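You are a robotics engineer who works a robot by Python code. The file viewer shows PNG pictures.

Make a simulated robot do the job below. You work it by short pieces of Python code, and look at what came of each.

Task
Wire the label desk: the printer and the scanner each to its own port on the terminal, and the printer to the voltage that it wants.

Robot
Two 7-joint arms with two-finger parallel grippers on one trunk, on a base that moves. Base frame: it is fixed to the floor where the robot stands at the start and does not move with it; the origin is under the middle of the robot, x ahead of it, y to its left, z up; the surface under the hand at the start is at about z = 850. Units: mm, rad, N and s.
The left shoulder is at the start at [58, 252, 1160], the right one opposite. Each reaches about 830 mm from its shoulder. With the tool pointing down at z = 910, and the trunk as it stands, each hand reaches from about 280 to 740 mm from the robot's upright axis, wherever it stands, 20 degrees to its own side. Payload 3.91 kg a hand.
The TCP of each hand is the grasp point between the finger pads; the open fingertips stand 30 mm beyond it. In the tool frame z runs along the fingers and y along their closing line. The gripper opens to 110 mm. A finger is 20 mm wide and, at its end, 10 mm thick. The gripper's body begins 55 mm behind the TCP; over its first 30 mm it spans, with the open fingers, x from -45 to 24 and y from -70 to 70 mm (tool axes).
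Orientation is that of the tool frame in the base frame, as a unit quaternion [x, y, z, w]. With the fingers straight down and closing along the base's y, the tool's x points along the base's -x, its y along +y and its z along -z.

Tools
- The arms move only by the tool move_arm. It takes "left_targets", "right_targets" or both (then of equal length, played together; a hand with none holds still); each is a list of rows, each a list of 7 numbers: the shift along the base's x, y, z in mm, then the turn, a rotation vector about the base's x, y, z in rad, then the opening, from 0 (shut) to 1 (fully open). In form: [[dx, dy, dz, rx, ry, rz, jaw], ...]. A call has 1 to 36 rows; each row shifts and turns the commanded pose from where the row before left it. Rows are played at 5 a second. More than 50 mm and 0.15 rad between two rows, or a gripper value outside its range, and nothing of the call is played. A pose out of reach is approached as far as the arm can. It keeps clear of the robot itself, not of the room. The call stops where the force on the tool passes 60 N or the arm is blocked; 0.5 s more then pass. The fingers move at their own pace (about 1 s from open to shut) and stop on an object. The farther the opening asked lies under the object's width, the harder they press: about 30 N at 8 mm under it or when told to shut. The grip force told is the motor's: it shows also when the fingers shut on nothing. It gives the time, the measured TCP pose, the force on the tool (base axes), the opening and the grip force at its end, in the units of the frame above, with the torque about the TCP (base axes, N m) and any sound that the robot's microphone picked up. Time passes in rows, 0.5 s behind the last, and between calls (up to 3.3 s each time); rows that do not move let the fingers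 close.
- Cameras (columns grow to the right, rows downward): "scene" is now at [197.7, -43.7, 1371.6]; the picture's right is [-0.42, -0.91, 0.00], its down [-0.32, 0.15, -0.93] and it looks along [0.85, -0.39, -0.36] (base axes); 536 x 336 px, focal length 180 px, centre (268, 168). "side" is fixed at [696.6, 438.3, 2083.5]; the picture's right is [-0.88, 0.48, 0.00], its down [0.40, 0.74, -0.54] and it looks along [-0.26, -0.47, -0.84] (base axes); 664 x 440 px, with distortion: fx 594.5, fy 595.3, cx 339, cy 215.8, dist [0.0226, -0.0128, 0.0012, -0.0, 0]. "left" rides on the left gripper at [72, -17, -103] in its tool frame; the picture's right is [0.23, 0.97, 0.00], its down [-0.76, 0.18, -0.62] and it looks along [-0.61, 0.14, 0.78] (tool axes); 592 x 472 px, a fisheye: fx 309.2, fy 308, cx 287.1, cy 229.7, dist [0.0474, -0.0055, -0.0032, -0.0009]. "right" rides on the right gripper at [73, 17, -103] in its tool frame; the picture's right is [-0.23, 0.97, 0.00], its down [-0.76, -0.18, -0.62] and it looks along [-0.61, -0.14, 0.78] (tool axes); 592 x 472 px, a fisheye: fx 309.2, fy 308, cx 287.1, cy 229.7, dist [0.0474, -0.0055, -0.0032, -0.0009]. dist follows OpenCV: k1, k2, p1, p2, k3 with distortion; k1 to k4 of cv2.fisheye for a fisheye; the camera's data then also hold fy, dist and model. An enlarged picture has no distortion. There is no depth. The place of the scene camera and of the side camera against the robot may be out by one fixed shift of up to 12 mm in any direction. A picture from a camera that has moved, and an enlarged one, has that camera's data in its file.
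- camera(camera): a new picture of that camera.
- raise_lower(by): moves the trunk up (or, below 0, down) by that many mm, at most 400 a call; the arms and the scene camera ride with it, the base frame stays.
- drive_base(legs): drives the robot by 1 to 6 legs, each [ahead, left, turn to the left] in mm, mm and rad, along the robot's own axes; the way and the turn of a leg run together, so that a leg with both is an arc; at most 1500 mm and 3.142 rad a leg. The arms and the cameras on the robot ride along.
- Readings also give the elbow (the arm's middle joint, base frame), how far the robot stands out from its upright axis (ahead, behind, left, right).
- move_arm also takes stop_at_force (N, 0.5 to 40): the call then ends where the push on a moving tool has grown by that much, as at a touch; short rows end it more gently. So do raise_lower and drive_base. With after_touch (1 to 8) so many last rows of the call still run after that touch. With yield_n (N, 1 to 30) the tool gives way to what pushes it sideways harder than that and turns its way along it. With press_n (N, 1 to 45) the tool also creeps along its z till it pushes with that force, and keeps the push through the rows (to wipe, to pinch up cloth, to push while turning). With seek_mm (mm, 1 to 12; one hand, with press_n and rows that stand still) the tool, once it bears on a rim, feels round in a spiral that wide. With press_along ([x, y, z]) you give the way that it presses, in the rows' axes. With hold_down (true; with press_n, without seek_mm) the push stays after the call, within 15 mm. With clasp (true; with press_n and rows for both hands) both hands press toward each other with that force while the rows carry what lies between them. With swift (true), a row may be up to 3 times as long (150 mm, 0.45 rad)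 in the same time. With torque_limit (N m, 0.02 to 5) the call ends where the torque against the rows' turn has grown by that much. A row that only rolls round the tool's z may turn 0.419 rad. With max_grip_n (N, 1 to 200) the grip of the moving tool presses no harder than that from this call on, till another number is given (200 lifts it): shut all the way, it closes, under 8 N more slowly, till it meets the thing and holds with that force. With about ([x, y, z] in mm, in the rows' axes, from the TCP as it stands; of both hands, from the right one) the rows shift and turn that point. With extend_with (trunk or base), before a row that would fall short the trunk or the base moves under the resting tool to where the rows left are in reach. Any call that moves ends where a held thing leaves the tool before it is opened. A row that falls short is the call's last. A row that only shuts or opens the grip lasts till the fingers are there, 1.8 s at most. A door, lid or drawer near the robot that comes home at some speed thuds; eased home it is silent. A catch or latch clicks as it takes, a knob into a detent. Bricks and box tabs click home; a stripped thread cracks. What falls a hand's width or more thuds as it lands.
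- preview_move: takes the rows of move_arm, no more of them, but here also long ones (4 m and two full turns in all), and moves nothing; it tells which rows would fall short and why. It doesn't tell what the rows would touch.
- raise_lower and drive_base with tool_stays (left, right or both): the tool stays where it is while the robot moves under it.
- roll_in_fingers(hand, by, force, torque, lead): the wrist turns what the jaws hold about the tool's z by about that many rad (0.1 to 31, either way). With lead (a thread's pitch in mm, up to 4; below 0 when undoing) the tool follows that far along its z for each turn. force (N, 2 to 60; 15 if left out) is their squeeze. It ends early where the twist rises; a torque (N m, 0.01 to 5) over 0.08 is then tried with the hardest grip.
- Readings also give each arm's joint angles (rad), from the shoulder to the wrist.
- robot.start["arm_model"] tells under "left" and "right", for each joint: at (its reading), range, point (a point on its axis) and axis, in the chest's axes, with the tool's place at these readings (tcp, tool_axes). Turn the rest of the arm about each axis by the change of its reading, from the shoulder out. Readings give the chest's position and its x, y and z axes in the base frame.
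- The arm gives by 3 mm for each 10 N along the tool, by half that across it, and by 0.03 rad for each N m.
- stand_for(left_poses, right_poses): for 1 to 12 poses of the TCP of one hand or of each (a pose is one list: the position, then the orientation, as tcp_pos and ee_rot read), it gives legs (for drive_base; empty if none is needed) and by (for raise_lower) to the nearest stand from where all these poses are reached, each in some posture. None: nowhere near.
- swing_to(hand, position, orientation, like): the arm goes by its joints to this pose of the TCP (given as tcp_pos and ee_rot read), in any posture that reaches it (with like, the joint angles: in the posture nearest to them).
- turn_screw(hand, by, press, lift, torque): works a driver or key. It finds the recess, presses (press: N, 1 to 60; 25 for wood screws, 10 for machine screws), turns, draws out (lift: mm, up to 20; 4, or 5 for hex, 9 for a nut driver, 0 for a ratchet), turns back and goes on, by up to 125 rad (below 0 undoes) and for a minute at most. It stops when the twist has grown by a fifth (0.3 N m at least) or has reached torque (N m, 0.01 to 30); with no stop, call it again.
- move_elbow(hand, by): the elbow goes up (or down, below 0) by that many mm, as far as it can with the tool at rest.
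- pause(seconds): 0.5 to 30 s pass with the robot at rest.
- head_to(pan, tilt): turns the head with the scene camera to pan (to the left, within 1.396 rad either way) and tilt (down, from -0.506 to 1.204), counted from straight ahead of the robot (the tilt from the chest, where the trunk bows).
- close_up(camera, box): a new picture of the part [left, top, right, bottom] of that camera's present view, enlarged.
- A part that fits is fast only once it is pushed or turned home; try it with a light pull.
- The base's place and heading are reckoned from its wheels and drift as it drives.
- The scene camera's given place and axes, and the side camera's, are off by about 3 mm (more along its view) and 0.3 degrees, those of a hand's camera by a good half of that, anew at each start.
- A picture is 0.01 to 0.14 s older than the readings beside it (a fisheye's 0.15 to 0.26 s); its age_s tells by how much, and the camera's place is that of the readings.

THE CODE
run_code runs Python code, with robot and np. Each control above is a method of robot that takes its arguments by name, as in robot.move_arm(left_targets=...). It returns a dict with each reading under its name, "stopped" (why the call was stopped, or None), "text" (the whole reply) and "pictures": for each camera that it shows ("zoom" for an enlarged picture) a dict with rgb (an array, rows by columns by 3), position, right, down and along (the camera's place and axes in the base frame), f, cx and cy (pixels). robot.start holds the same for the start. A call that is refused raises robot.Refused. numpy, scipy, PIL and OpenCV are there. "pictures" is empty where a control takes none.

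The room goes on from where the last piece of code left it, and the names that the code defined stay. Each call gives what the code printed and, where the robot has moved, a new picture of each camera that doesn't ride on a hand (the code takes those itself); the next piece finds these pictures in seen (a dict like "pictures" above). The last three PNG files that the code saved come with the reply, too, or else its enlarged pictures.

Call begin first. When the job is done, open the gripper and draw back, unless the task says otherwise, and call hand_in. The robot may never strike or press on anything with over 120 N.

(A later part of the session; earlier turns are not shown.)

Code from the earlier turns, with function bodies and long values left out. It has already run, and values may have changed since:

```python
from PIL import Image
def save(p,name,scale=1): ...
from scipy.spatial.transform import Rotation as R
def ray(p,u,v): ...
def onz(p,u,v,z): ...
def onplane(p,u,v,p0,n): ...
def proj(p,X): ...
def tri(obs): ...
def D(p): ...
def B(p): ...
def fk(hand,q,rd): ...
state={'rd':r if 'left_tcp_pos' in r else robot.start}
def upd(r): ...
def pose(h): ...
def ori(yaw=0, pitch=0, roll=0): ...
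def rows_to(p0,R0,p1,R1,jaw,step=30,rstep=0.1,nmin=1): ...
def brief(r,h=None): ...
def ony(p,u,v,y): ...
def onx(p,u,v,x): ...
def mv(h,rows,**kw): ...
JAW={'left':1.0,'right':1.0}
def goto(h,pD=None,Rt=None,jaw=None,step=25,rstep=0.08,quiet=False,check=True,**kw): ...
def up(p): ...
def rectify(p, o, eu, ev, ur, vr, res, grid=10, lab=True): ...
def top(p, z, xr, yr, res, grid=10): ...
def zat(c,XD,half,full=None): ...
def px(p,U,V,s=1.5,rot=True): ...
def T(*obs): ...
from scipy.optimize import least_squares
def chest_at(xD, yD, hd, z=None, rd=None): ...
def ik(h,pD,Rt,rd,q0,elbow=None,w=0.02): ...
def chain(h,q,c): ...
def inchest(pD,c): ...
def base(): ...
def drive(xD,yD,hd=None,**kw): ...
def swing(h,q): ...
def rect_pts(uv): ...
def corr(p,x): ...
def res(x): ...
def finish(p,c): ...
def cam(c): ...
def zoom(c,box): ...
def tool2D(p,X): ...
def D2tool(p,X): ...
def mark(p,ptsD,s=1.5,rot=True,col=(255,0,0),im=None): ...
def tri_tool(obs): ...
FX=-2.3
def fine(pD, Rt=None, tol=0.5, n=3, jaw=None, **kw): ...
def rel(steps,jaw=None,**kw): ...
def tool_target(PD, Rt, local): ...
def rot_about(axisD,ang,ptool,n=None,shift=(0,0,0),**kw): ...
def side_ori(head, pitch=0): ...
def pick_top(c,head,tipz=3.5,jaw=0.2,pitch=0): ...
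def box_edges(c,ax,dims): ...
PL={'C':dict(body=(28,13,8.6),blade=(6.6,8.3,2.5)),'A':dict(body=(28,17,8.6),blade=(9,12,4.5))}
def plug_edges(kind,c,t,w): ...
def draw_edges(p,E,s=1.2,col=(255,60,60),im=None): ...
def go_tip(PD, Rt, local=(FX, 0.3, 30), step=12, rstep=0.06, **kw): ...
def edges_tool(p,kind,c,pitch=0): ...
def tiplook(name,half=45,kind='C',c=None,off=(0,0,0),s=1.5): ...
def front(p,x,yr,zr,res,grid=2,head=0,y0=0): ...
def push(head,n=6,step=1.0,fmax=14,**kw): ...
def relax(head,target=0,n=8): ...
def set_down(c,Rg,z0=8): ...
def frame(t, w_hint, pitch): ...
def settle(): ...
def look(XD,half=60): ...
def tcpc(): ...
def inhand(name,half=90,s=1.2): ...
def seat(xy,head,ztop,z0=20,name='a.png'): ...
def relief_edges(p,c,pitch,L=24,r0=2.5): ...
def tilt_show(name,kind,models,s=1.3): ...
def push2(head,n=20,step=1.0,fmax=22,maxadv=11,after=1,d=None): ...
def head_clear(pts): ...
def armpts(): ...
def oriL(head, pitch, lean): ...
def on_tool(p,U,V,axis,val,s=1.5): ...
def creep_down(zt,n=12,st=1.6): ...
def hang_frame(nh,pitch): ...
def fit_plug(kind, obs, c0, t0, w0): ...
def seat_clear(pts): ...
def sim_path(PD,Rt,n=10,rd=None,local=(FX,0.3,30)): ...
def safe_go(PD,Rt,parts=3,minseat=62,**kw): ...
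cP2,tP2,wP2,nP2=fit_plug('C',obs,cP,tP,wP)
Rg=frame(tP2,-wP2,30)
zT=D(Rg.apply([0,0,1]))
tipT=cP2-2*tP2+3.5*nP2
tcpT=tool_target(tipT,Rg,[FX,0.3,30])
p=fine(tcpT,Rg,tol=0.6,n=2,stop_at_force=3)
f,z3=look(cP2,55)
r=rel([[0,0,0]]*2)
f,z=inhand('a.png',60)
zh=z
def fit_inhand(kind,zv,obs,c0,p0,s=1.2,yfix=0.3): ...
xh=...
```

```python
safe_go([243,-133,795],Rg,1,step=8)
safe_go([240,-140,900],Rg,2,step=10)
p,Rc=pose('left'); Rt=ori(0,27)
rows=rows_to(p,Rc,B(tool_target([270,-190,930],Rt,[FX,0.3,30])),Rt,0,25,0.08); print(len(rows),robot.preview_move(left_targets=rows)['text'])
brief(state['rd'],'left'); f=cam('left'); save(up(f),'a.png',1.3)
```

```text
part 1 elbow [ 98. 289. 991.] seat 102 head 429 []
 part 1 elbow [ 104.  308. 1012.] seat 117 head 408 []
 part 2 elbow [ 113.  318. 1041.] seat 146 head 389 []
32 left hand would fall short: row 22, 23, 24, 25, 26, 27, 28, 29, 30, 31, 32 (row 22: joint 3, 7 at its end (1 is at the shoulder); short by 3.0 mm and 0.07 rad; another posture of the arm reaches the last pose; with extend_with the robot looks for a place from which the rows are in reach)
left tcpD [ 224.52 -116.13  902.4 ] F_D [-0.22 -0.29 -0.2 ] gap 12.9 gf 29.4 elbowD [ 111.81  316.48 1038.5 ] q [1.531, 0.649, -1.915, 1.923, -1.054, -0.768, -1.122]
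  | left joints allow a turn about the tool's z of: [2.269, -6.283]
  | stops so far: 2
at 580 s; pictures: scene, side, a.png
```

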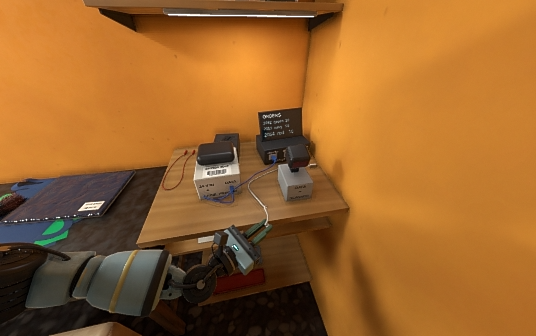

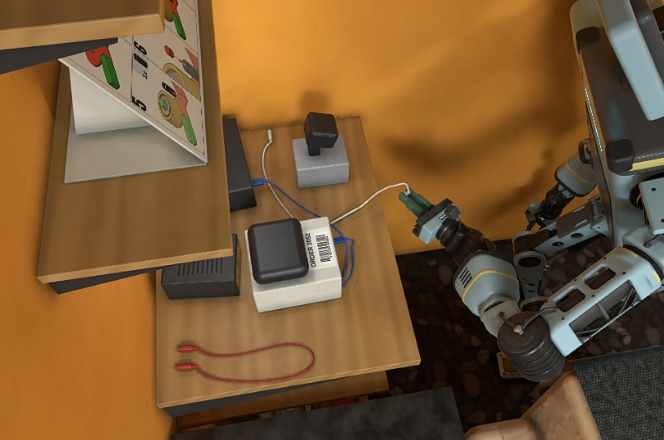

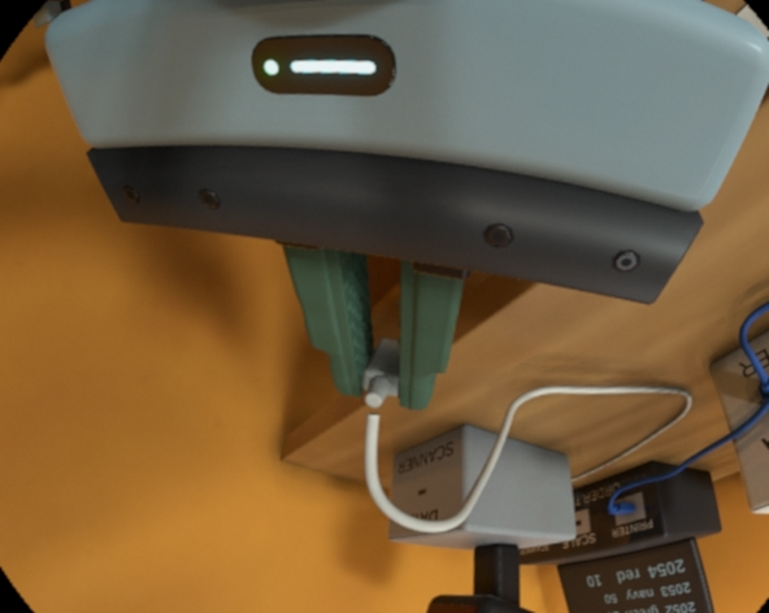

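```python
def Fr(t,y):
    t=np.array(t,float);t/=np.linalg.norm(t);y=np.array(y,float);y-=t*(y@t);y/=np.linalg.norm(y); return R.from_matrix(np.stack([t,y,np.cross(t,y)],1))
def track(Rs):
    q=Rs[0].as_quat()
    for Ri in Rs[1:]:
        q2=Ri.as_quat(); q=q2 if q2@q>0 else -q2
    return q
def geo(A,Bq,n=20): rv=(Bq*A.inv()).as_rotvec(); return [R.from_rotvec(rv*i/n)*A for i in range(n+1)]
S0=Fr([-0.82,-0.56,0],[0,0,1]); H_=Fr(tP2,-wP2); Fin=Fr([1,0,0],[0,1,0]); U_=Fr([1,0,0],[0,0,1])
qa=track(geo(S0,H_)+geo(H_,Fin)); qb=track(geo(S0,U_)+geo(U_,Fin)); print('same class as U-turn with -90 twist:',qa@qb, np.degrees((U_*S0.inv()).as_rotvec()))
rd=state['rd']; q0=np.array(rd['left_joint angles'])
tcpF=tool_target([270,-170,930],ori(0,27),[FX,0.3,30])
for qq in ([1.5,0.5,-1.6,1.6,-2.0,1.2,-0.8],[1.5,0.5,-1.6,1.6,1.15,-1.2,2.3]):
    q,e,pts=ik('left',tcpF,ori(0,27),rd,np.array(qq),elbow=np.array([110,230,1080.])); print(np.round(q,2),round(e,1),pts[3].round())
```

```text
same class as U-turn with -90 twist: -1.0 [ -0.    -0.   145.67]
[ 1.69  0.11 -1.37  1.59 -2.34  1.74 -1.61] 0.0 [ 153.  135. 1082.]
[ 1.69  0.11 -1.37  1.59  0.8  -1.74  1.53] 0.0 [ 153.  135. 1082.]
at 580 s; pictures: none, as the robot has not moved
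```

```python
def path_rows(way,local=(FX,0.3,30),rstep=0.14,step=40):
    p,Rc=pose('left'); P0=p+Rc.apply(local); rows=[]; pp=p
    for PD,Rt in way:
        rv=(Rt*Rc.inv()).as_rotvec(); dp=B(PD)-P0
        n=int(max(1,np.ceil(np.linalg.norm(dp)/step),np.ceil(np.linalg.norm(rv)/rstep)))
        for i in range(1,n+1):
            Ri=R.from_rotvec(rv*i/n)*Rc; pi=P0+dp*i/n-Ri.apply(local)
            rows.append([*map(float,pi-pp),*map(float,rv/n),float(JAW['left'])]); pp=pi
        Rc=Rt; P0=B(PD)
    return rows
way=[([250,-140,905],ori(160,-45)),([260,-140,905],ori(220,-10)),([265,-150,905],ori(290,10)),([275,-190,905],ori(360,27))]
rows=path_rows(way,rstep=0.2); print(len(rows)); print(robot.preview_move(left_targets=rows)['text'])
q=np.array(state['rd']['left_joint angles']); Rc=pose('left')[1]
for PD,Rt in way:
    for Ri in geo(Rc,Rt,4)[1:]:
        q,e,pts=ik('left',tool_target(PD,Ri,[FX,0.3,30]),Ri,state['rd'],q,elbow=np.array([120,250,1060.]))
    Rc=Rt; print(np.round(q,2),round(e,1),pts[3].round(),pts[5].round(),seat_clear(pts),head_clear(pts))
```

```text
26
every row is in reach
[ 1.58  0.35 -1.51  1.99  0.43 -1.53 -1.72] 0.0 [ 144.  219. 1050.] [ 105.  -87. 1062.] 209 309
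[ 1.67  0.09 -1.29  1.38  1.06 -1.83 -1.08] 0.1 [ 151.  132. 1078.] [ 232. -163. 1122.] 279 177
[ 1.64  0.23 -1.24  1.47  1.19 -1.6   0.11] 0.0 [ 153.  176. 1070.] [ 251. -112. 1121.] 248 191
[ 1.65  0.04 -1.39  1.49  0.75 -1.69  1.51] 0.1 [ 145.  116. 1069.] [ 173. -190. 1100.] 282 213
at 580 s; pictures: scene, side
```

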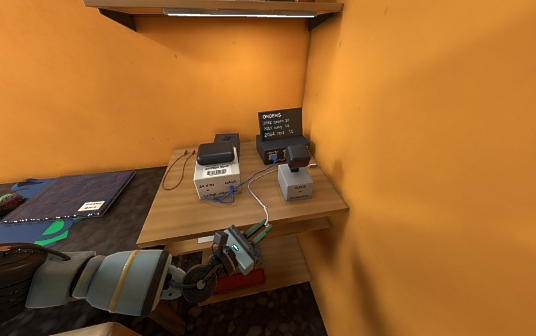

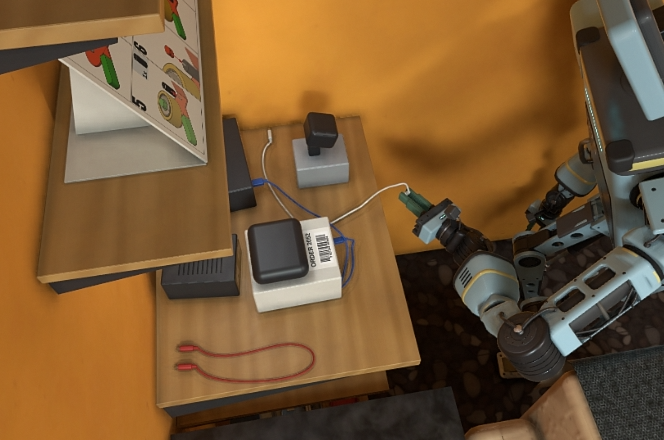

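```python
for PD,Rt in way:
    r=safe_go(PD,Rt,2,rstep=0.09); print(r['left_joint angles'],D(r['left_wrist_force']))
f=cam('left'); save(up(f),'a.png',1.3)
```

```text
part 1 elbow [ 143.  277. 1077.] seat 212 head 366 []
 part 2 elbow [ 163.  213. 1110.] seat 268 head 308 []
[1.801, 0.346, -1.728, 1.988, 0.539, -1.433, -1.531] [-0.59 -1.05 -0.5 ]
 part 1 elbow [ 161.  169. 1096.] seat 274 head 245 []
 part 2 elbow [ 155.  136. 1087.] seat 284 head 178 []
[1.702, 0.11, -1.332, 1.396, 1.1, -1.808, -1.063] [-0.41 -0.67 -0.2 ]
 part 1 elbow [ 149.  146. 1066.] seat 260 head 175 []
 part 2 elbow [ 139.  162. 1035.] seat 226 head 191 []
[1.513, 0.171, -1.058, 1.473, 1.035, -1.728, 0.044] [-0.67  0.41  0.8 ]
 part 1 elbow [ 128.  145. 1016.] seat 223 head 207 []
 part 2 elbow [ 111.   99. 1006.] seat 253 head 214 []
[1.417, -0.03, -1.094, 1.497, 0.436, -1.84, 1.292] [-0.25 -0.51 -0.4 ]
at 594 s; pictures: scene, side, a.png
```

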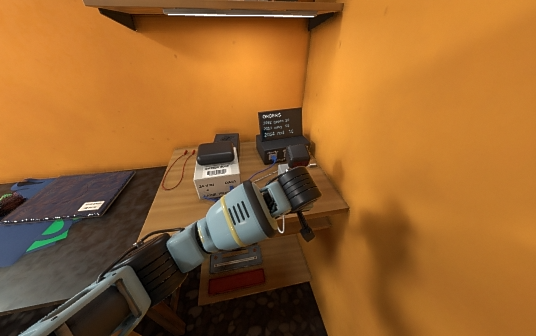

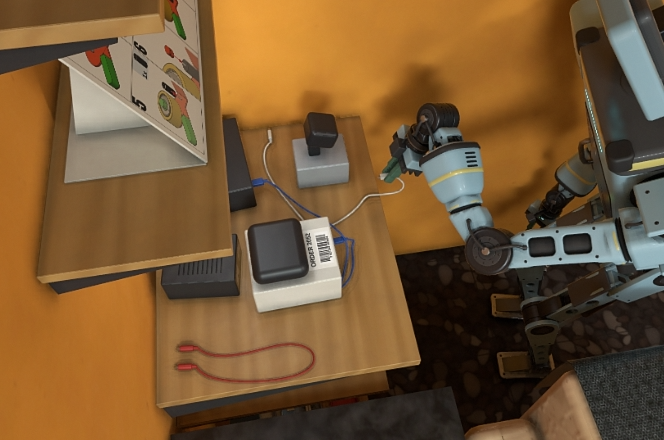

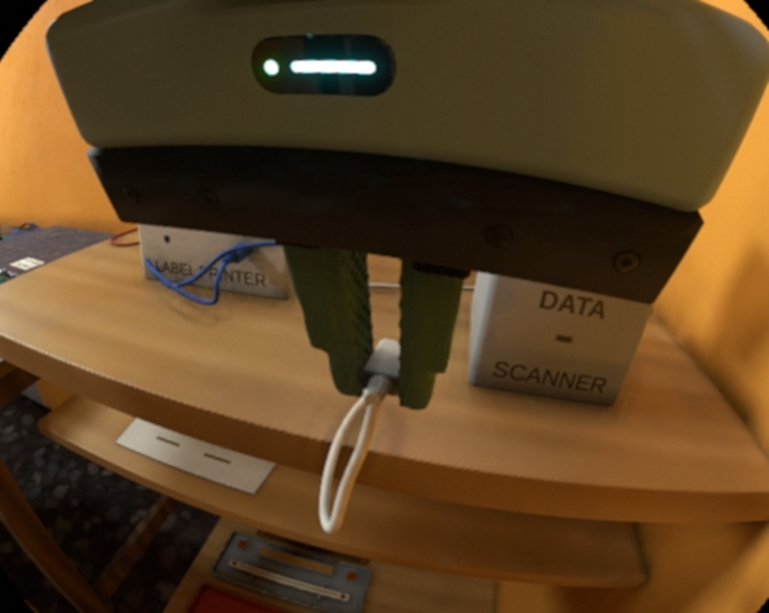

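```python
for b in [(-150,-50,-22),(-100,-50,-22)]:
    q,e,pts=ik('left',tool_target([335,-279,892],ori(0,27),[FX,0.3,30]),ori(0,27),chest_at(*b),np.array(state['rd']['left_joint angles']),elbow=np.array([200,50,1040.])); print(b,np.round(q,2),round(e,1),pts[3].round(),pts[5].round(),head_clear(pts))
r=drive(-140,-50,-22,tool_stays='left'); print(armpts().round())
```

```text
(-150, -50, -22) [ 1.43 -0.04 -1.17  1.51  0.46 -1.92  1.55] 0.0 [ 251.   18. 1007.] [ 233. -279. 1087.] 141
(-100, -50, -22) [ 1.5  -0.04 -1.33  1.61  0.61 -1.95  1.76] 0.0 [ 309.   13. 1024.] [ 233. -279. 1087.] 129
base [-135.9  -51.3  -22.4] stands [445.0, 280.0, 353.0, 335.0]
left tcpD [ 256.6  -191.93  931.8 ] F_D [-0.57  0.44  0.5 ] gap 12.9 gf 29.9 elbowD [ 307.59   79.31 1040.4 ] q [1.557, 0.199, -1.41, 2.005, 0.775, -2.019, 1.969]
right tcpD [-209.3  -275.34  362.  ] F_D [-0.13  0.69 -0.3 ] gap 21.5 gf 0.1 elbowD [-284.54 -273.83  856.4 ] q [-0.007, 0.045, -0.147, 0.635, -2.234, 0.056, -1.524]
  | stops so far: 2
[[ -18.   97. 1171.]
 [   8.  162. 1171.]
 [  99.  146. 1131.]
 [ 305.   80. 1040.]
 [ 277.  -18. 1052.]
 [ 171. -192. 1100.]
 [ 196. -192. 1051.]]
at 598 s; pictures: scene, side
```

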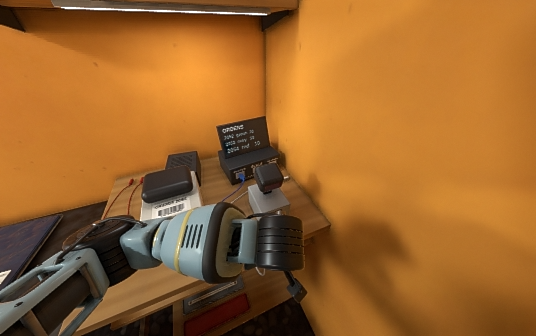

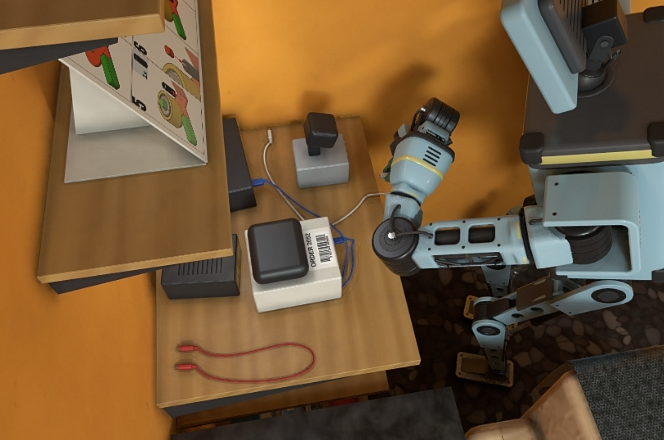

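```python
r=upd(robot.move_elbow(hand='left',by=90)); brief(r,'left')
Rs=ori(0,27)
SP=np.array([359,-279,895.7])
r=safe_go([295,-235,895],Rs,1); print(r['left_joint angles']); f,zA=look(SP,60); save(up(zA),'a.png',1.2)
r=safe_go([295,-315,895],Rs,2); print(r['left_joint angles']); f,zB=look(SP,60); save(up(zB),'b.png',1.2); save(up(f),'c.png',1.3)
```

```text
left tcpD [ 258.17 -193.4   930.6 ] F_D [ 0.32  0.   -0.7 ] gap 12.9 gf 29.9 elbowD [ 326.54   75.54 1120.7 ] q [1.827, 0.208, -1.662, 2.004, 1.0, -1.792, 2.161]
  | stops so far: 2
 part 1 elbow [ 319.   47. 1120.] seat 342 head 176 []
[1.829, 0.124, -1.676, 1.812, 0.988, -1.721, 2.075]
 part 1 elbow [ 303.   12. 1118.] seat 347 head 164 []
 part 2 elbow [ 285.  -21. 1122.] seat 353 head 161 []
[1.831, -0.106, -1.656, 1.464, 0.998, -1.672, 1.967]
at 603 s; pictures: scene, side, a.png, b.png, c.png
```

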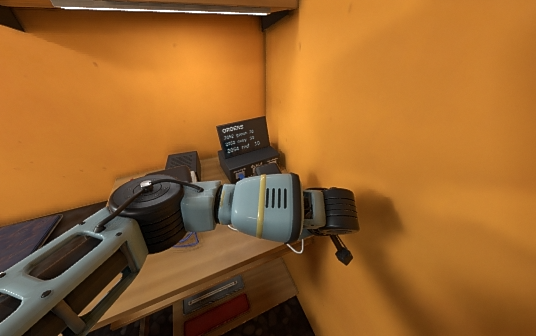

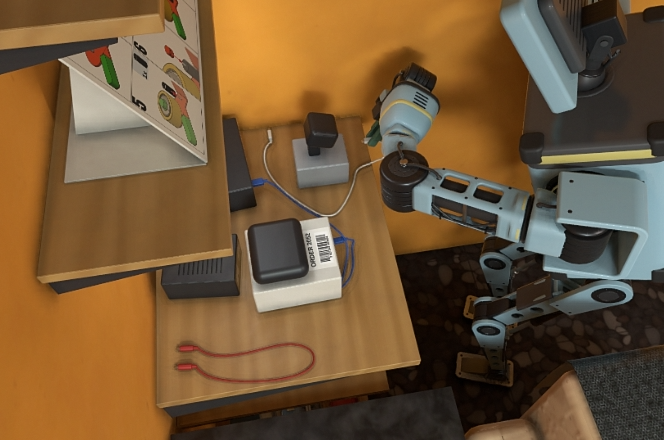

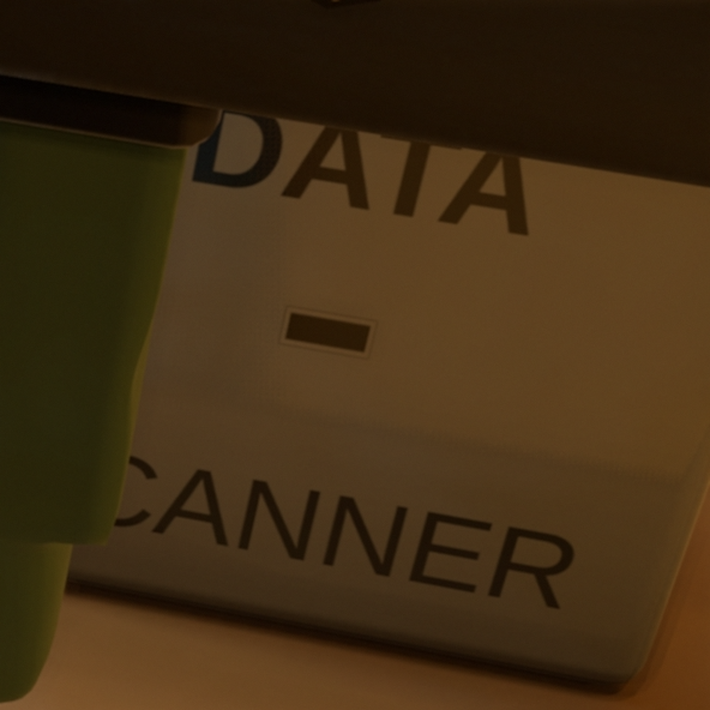

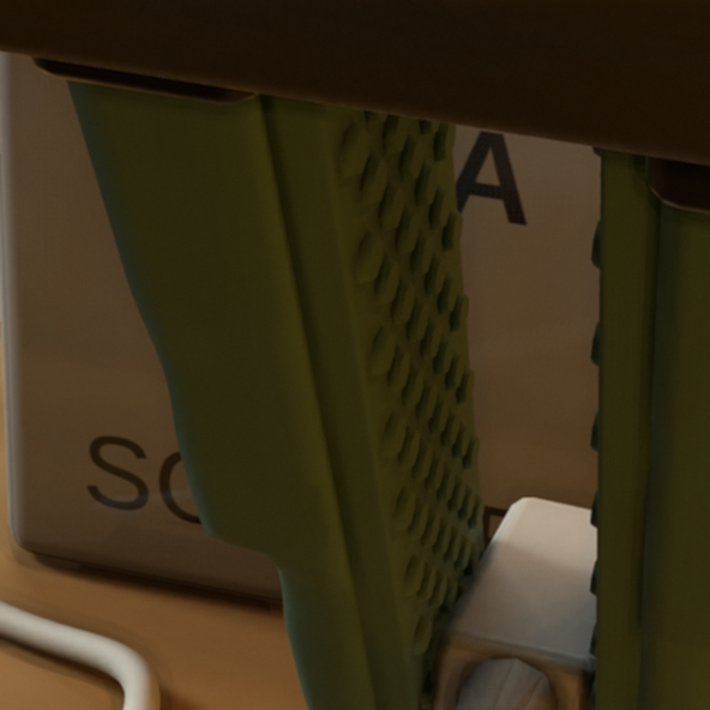

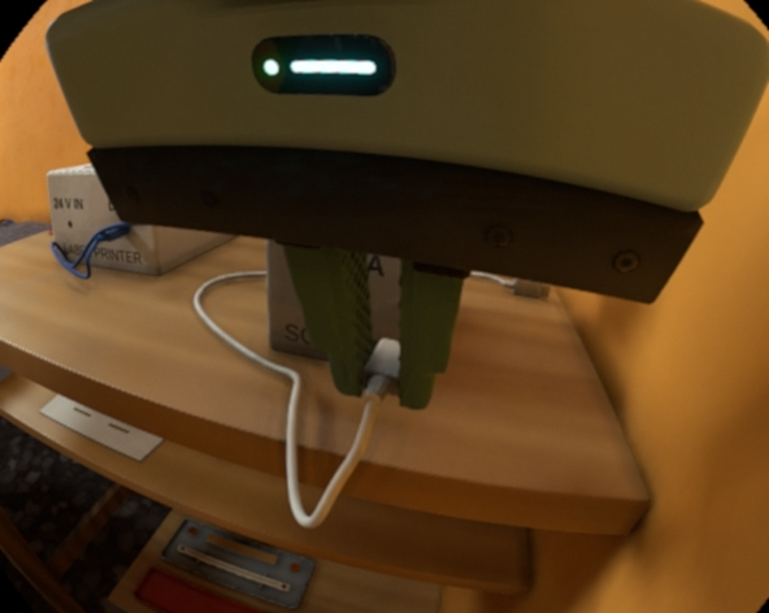

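```python
print('A corner',T(px(zA,528,234,1.2),px(zB,526,225,1.2)))
r=safe_go([295,-284,893],Rs,1); f,zC=look(SP,50)
def bright(a,g=2.0): return np.clip(255*(a/255.)**(1/g)*1.1,0,255).astype(np.uint8)
save(bright(up(zC)),'a.png',1.2); print(tool2D(f,[FX,0.3,30]))
```

```text
A corner (array([ 360.37, -298.07,  914.45]), [0.6, 0.6])
 part 1 elbow [ 299.    3. 1117.] seat 348 head 161 []
[ 294.58 -283.85  893.65]
at 605 s; pictures: scene, side, a.png
```

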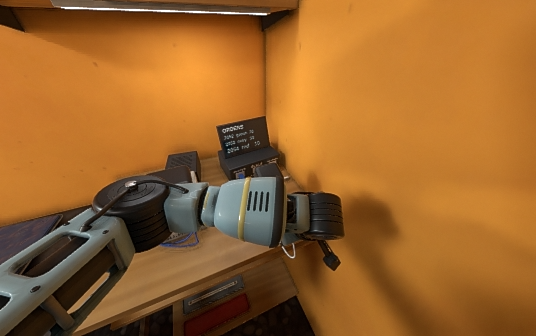

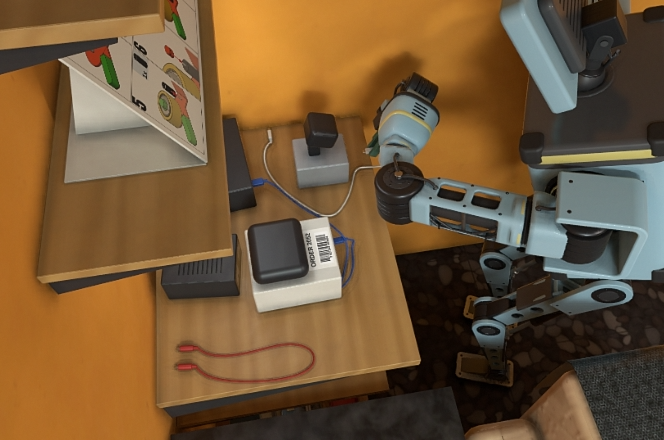

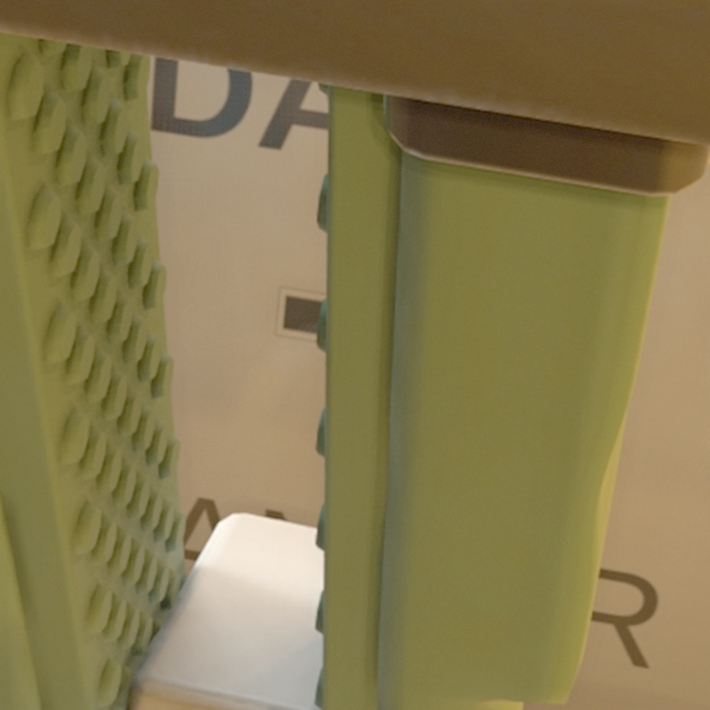

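```python
print(T(px(zA,289,313,1.2),px(zC,286,297,1.2)),T(px(zA,285,339,1.2),px(zC,283,328,1.2)))
print('R foot',T(px(zA,559,607,1.2),px(zC,648,667,1.2)))
for U,V in [(289,313),(285,339),(370,325),(365,352)]:
    o,d=ray(*px(zA,U,V,1.2)); o=D(o); d=D(d); print((o+d*(360.3-o[0])/d[0]).round(2))
for zv,pts in ((zA,[(68,583),(620,686)]),(zB,[(25,552),(280,603)])):
    for U,V in pts:
        o,d=ray(*px(zv,U,V,1.2)); o=D(o); d=D(d); print('foot',(o+d*(851.5-o[2])/d[2]).round(1))
f,zh=inhand('b.png',60); draw_edges(zh,edges_tool(zh,'C',xh[:3],xh[3])+relief_edges(zh,xh[:3],xh[3]),im=Image.fromarray(bright(up(zh),1.5)).resize((710,710),Image.LANCZOS)).save('b.png')
```

```text
(array([ 356.47, -272.65,  900.75]), [0.44, 0.44]) (array([ 355.65, -272.77,  897.72]), [0.54, 0.54])
R foot (array([ 355.42, -312.9 ,  867.83]), [0.46, 0.46])
[ 360.3  -273.05  898.63]
[ 360.3  -273.26  895.06]
[ 360.3  -282.91  898.89]
[ 360.3  -283.1   895.19]
foot [ 363.3 -251.9  851.5]
foot [ 364.6 -326.5  851.5]
foot [ 367.6 -228.5  851.5]
foot [ 367.2 -266.9  851.5]
at 605 s; pictures: scene, side, b.png
```

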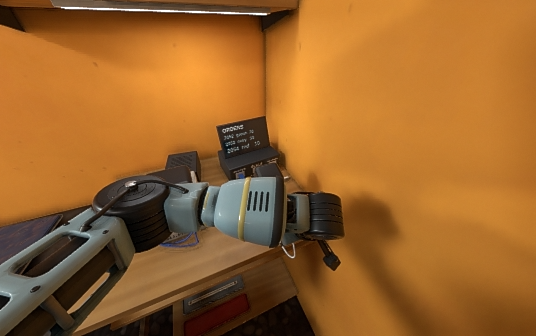

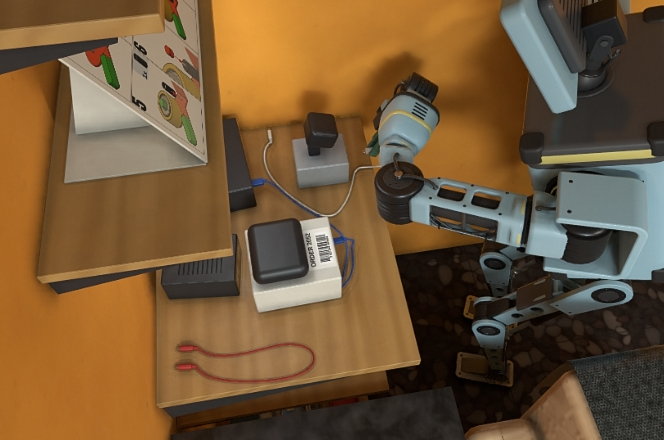

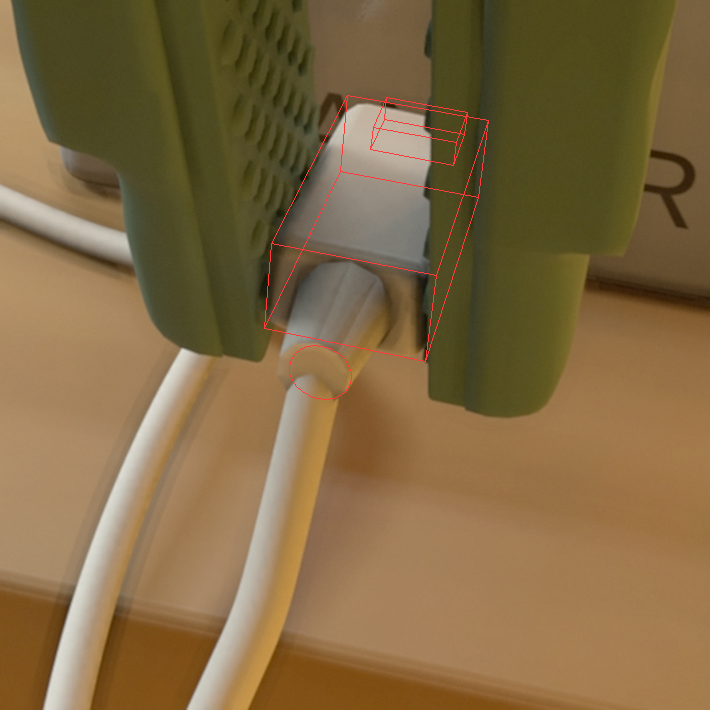

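```python
a_=np.radians(xh[3]); TIP=xh[:3]+20.6*np.array([-np.cos(a_),0,np.sin(a_)]); print(TIP)
Rs=ori(0.3,27.3)
go_tip([340,-278.5,890],Rs,local=TIP,step=10)
p=fine(tool_target([350,-278.5,890],Rs,TIP),Rs,tol=0.6,n=2)
r=rel([[1,0,0]]*16,stop_at_force=2.0); brief(r,'left')
f,zD=look(tool2D(cam('left'),TIP)+[0,0,3],36); tipD=tool2D(zD,TIP); print('tip',tipD,D(state['rd']['left_wrist_force']))
im=Image.fromarray(bright(up(zD),1.6)).resize((888,888),Image.LANCZOS); draw_edges(zD,edges_tool(zD,'C',xh[:3],xh[3]),1.5,im=im).save('a.png')
```

```text
[-26.02   0.53  38.15]
left tcpD [ 323.9  -277.65  912.  ] F_D [-0.29  0.22  0.9 ] gap 12.9 gf 29.6 elbowD [ 307.44   20.49 1117.6 ] q [1.826, 0.037, -1.67, 1.527, 0.977, -1.616, 1.916]
STOPPED stopped in row 16 (left hand): the force on the tool changed by as much as was asked; the commanded pose now lies on the row's line, as far along as the tool got
  | left joints allow a turn about the tool's z of: [5.061, -1.92]
  | stops so far: 2
  | stopped in row 16 (left hand): the force on the tool changed by as much as was asked; the commanded pose now lies on the row's line, as far along as the tool got
tip [ 363.2  -278.48  890.18] [-0.26  0.44 -0.3 ]
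at 613 s; pictures: scene, side, a.png
```

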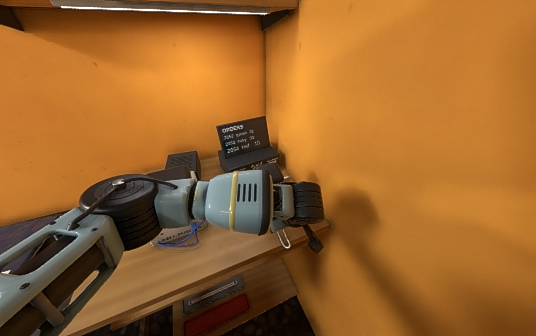

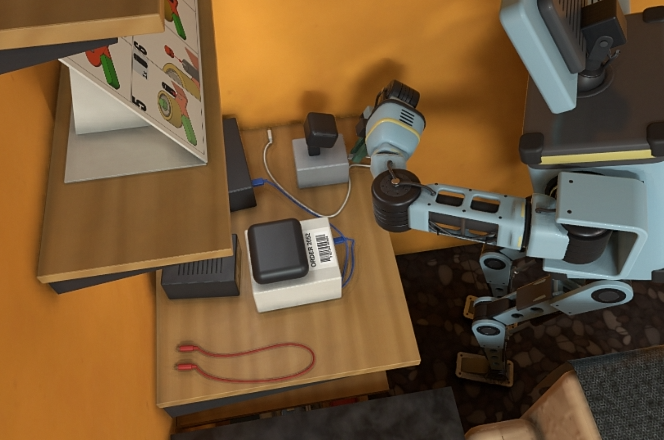

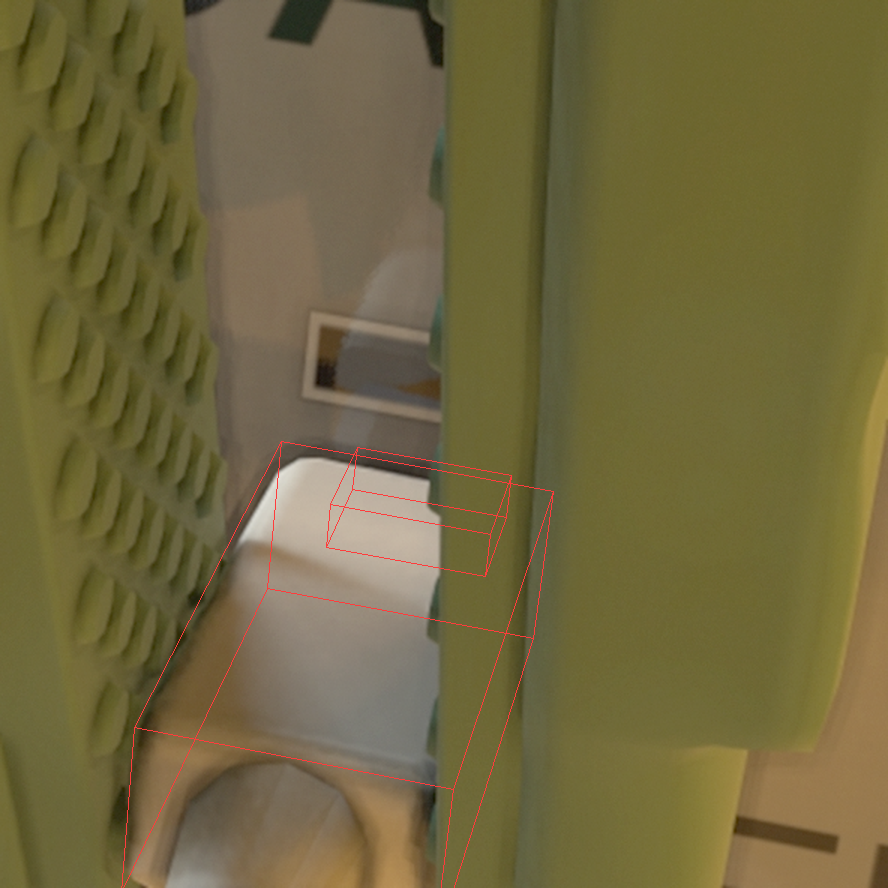

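```python
def onX(zv,U,V,x,s=1.5):
    o,d=ray(*px(zv,U,V,s)); o=D(o); d=D(d); return o+d*(x-o[0])/d[0]
TL,BL=onX(zD,321,324,tipD[0]+0.2),onX(zD,316,386,tipD[0]+0.2); print(TL,BL,onX(zD,440,344,tipD[0]+.2))
slot=(TL+BL)/2+[0,-4.8,0]; print('slot',slot,'delta',slot-tipD)
rel([[-1,0,0]]*3)
p=fine(tool_target(slot+[-2.5,0,0],Rs,TIP),Rs,tol=0.3,n=4); print(tool2D(cam('left'),TIP))
r=rel([[0.7,0,0]]*10,stop_at_force=3.0); print(r['stopped']); r=settle(); f=cam('left'); print(tool2D(f,TIP),D(r['left_wrist_force']))
zE=zat('left',tool2D(f,TIP),36,f); im=Image.fromarray(bright(up(zE),1.6)).resize((888,888),Image.LANCZOS); draw_edges(zE,edges_tool(zE,'C',xh[:3],xh[3]),1.5,im=im).save('a.png')
```

```text
[ 363.4  -271.68  898.1 ] [ 363.4  -271.75  894.48] [ 363.4  -278.01  898.18]
slot [ 363.4  -276.51  896.29] delta [0.2  1.96 6.11]
[ 360.99 -276.99  894.77]
stopped in row 10 (left hand): the force on the tool changed by as much as was asked; the commanded pose now lies on the row's line, as far along as the tool got
[ 365.49 -275.5   895.47] [-0.93  1.16 -1.1 ]
at 622 s; pictures: scene, side, a.png
```

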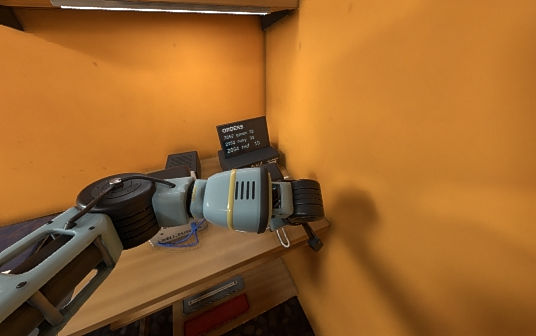

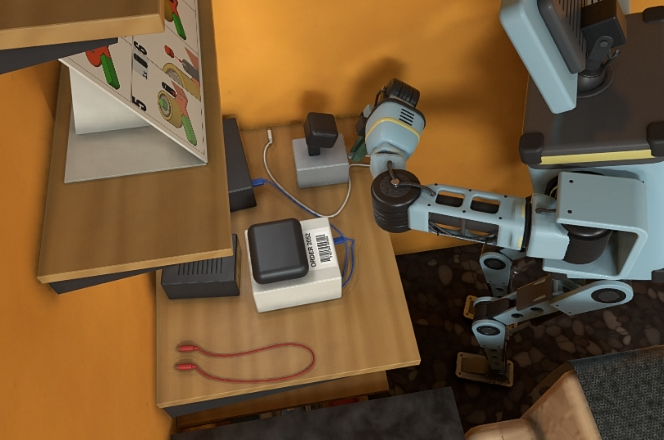

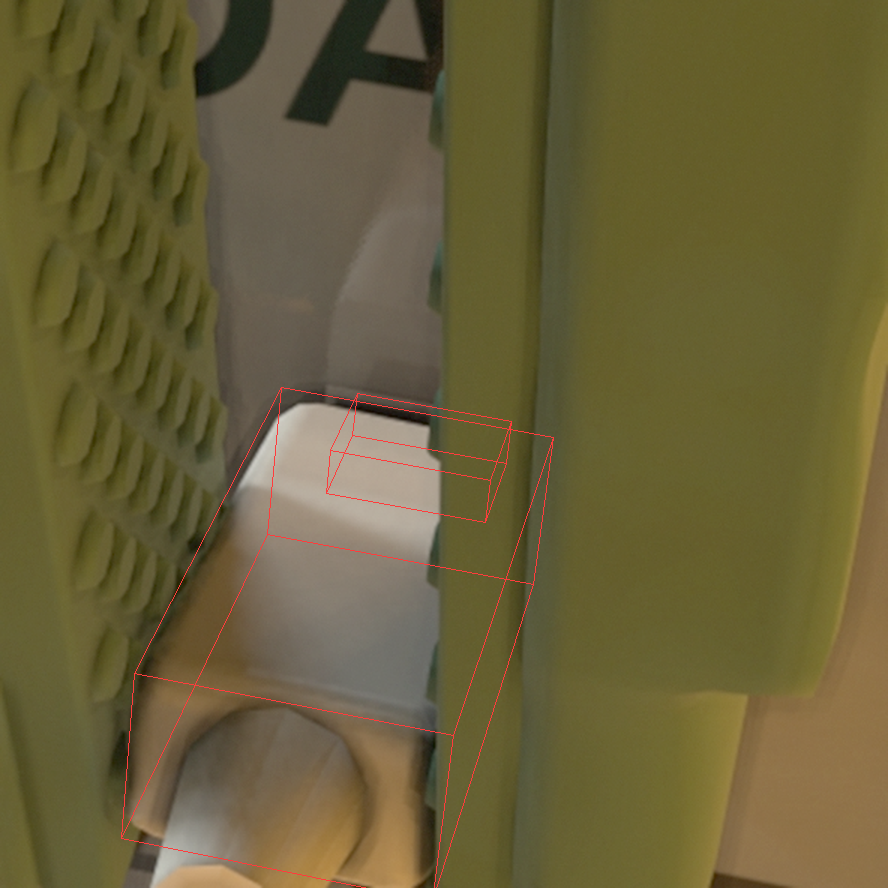

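```python
A0=onX(zE,327,124,363.4); print('A foot',A0, 'in zD',onX(zD,310,43,363.4))
ok=push2(0.3,n=8,step=1.0,fmax=6.3,maxadv=6)
f=cam('left'); zF=zat('left',tool2D(f,TIP),36,f); im=Image.fromarray(bright(up(zF),1.6)).resize((888,888),Image.LANCZOS)
draw_edges(zF,edges_tool(zF,'C',xh[:3],xh[3])+[(A0-[0,1,0],A0+[0,1,0]),(A0-[0,0,1],A0+[0,0,1])],1.5,im=im).save('a.png'); print(ok)
```

```text
A foot [ 363.4  -268.67  912.61] in zD [ 363.4  -269.67  913.45]
adv -0.4 [ 365.09 -276.88  895.51] F [-1.72  1.63 -1.3 ] []
adv -1.3 [ 364.18 -277.26  895.72] F [-4.9   0.12 -0.4 ] []
adv -0.9 [ 364.59 -277.44  895.71] F [-6.37  1.62  0.2 ] []
False
at 625 s; pictures: scene, side, a.png
```

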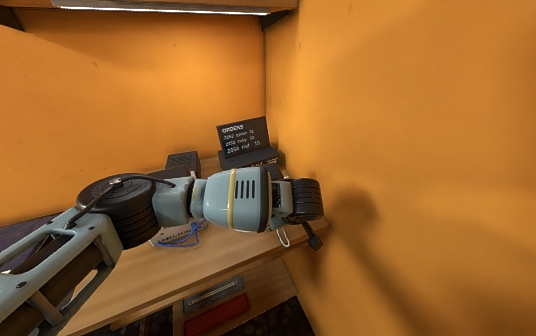

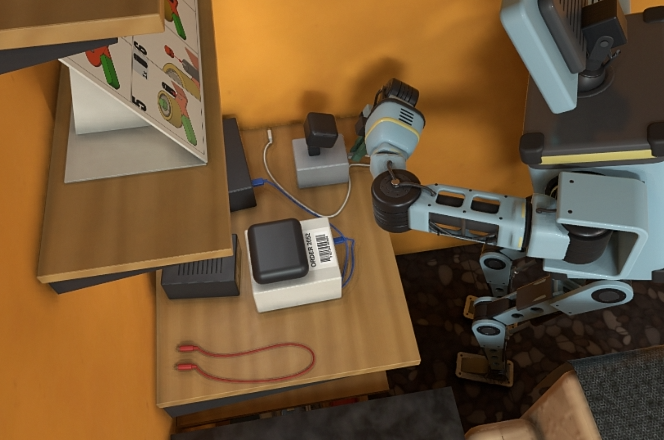

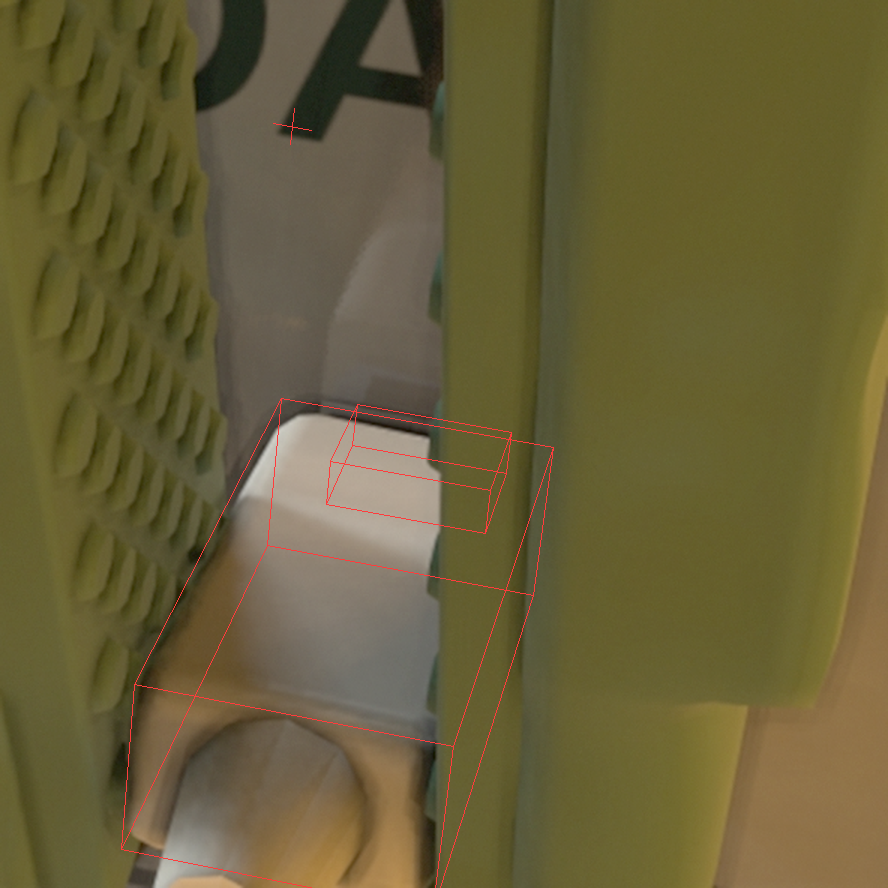

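```python
def stepF(d,n=3):
    r=rel([list(np.array(d)/2)]*2+[[0,0,0]]*n); F=D(r['left_mean force']); 
    print(np.round(d,1),'F',F.round(1),'tip',tool2D(cam('left'),TIP).round(1),[l for l in r['text'].split('\n') if 'heard' in l or 'stopped' in l]); return F
stepF([-0.8,0,0])
for i in range(4):
    F=stepF([0,0.1,-0.5])
    if F[2]>3.5 or F[0]>-1.5: break
def vw(name,half=36,g=1.6):
    f=cam('left'); z=zat('left',tool2D(f,TIP),half,f); im=Image.fromarray(bright(up(z),g)).resize((888,888),Image.LANCZOS); im.save(name); return z
zG=vw('a.png')
```

```text
[-0.8  0.   0. ] F [-4.2  0.8 -0.3] tip [ 364.6 -277.4  895.7] []
[ 0.   0.1 -0.5] F [-4.4  0.9 -0.6] tip [ 364.6 -277.4  895.7] []
[ 0.   0.1 -0.5] F [-2.9 -0.3  1.3] tip [ 365.8 -276.9  896.1] []
[ 0.   0.1 -0.5] F [-2.6 -0.4  1.3] tip [ 365.8 -276.9  896.1] []
[ 0.   0.1 -0.5] F [-4.9  0.7  1.5] tip [ 365.8 -276.9  896.1] []
at 630 s; pictures: scene, side, a.png
```

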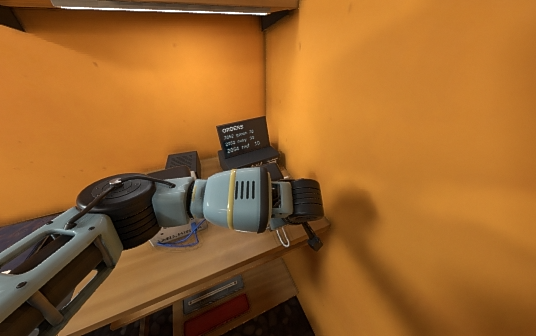

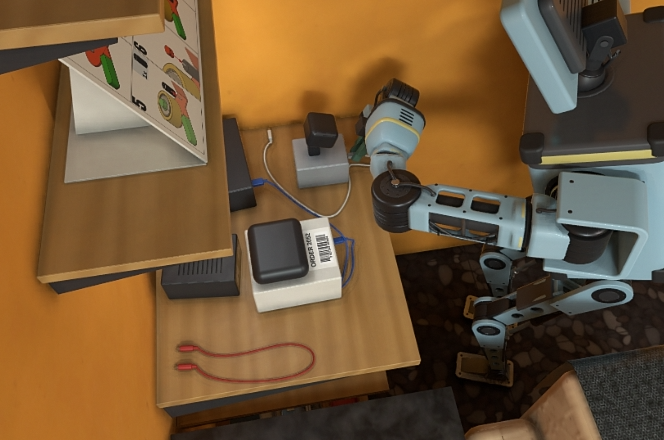

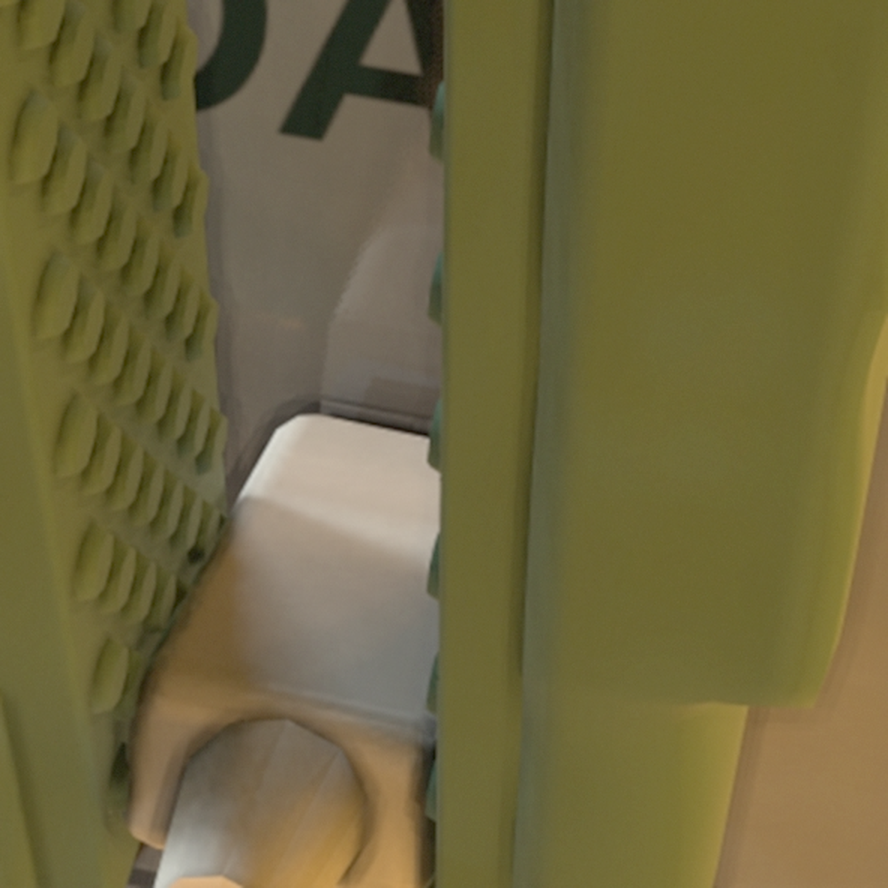

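```python
F=stepF([-1.2,0,0.5])
if F[0]<-1.8: F=stepF([-0.6,0,0])
for i in range(3): F=stepF([0,1.0,0])
zG=vw('a.png')
for i in range(6): F=stepF([0,-1.0,0])
zG2=vw('b.png')
F=stepF([0,3.0,0])
```

```text
[-1.2  0.   0.5] F [-1.3 -1.5  1.4] tip [ 365.  -276.4  894.5] []
[0. 1. 0.] F [-0.5 -2.6  2.5] tip [ 365.  -276.3  894.5] []
[0. 1. 0.] F [-0.5 -3.3  2. ] tip [ 364.4 -275.   895.1] []
[0. 1. 0.] F [-3.2 -3.3  2.6] tip [ 364.3 -274.   894.5] []
[ 0. -1.  0.] F [-0.5 -3.2  2.3] tip [ 366.5 -275.3  896.9] []
[ 0. -1.  0.] F [-2.5  0.   2.6] tip [ 365.5 -275.4  895.3] []
[ 0. -1.  0.] F [-2.   1.4  2.9] tip [ 364.4 -275.3  897.2] []
[ 0. -1.  0.] F [-1.4  2.3  3.4] tip [ 365.4 -276.3  896.5] []
[ 0. -1.  0.] F [-2.6  3.   3. ] tip [ 366.  -277.2  895.5] []
[ 0. -1.  0.] F [-4.1  4.2  3.6] tip [ 365.5 -276.9  895.4] []
[0. 3. 0.] F [-1.7 -0.9  2.1] tip [ 365.4 -277.1  894.9] []
at 642 s; pictures: scene, side, a.png, b.png
```

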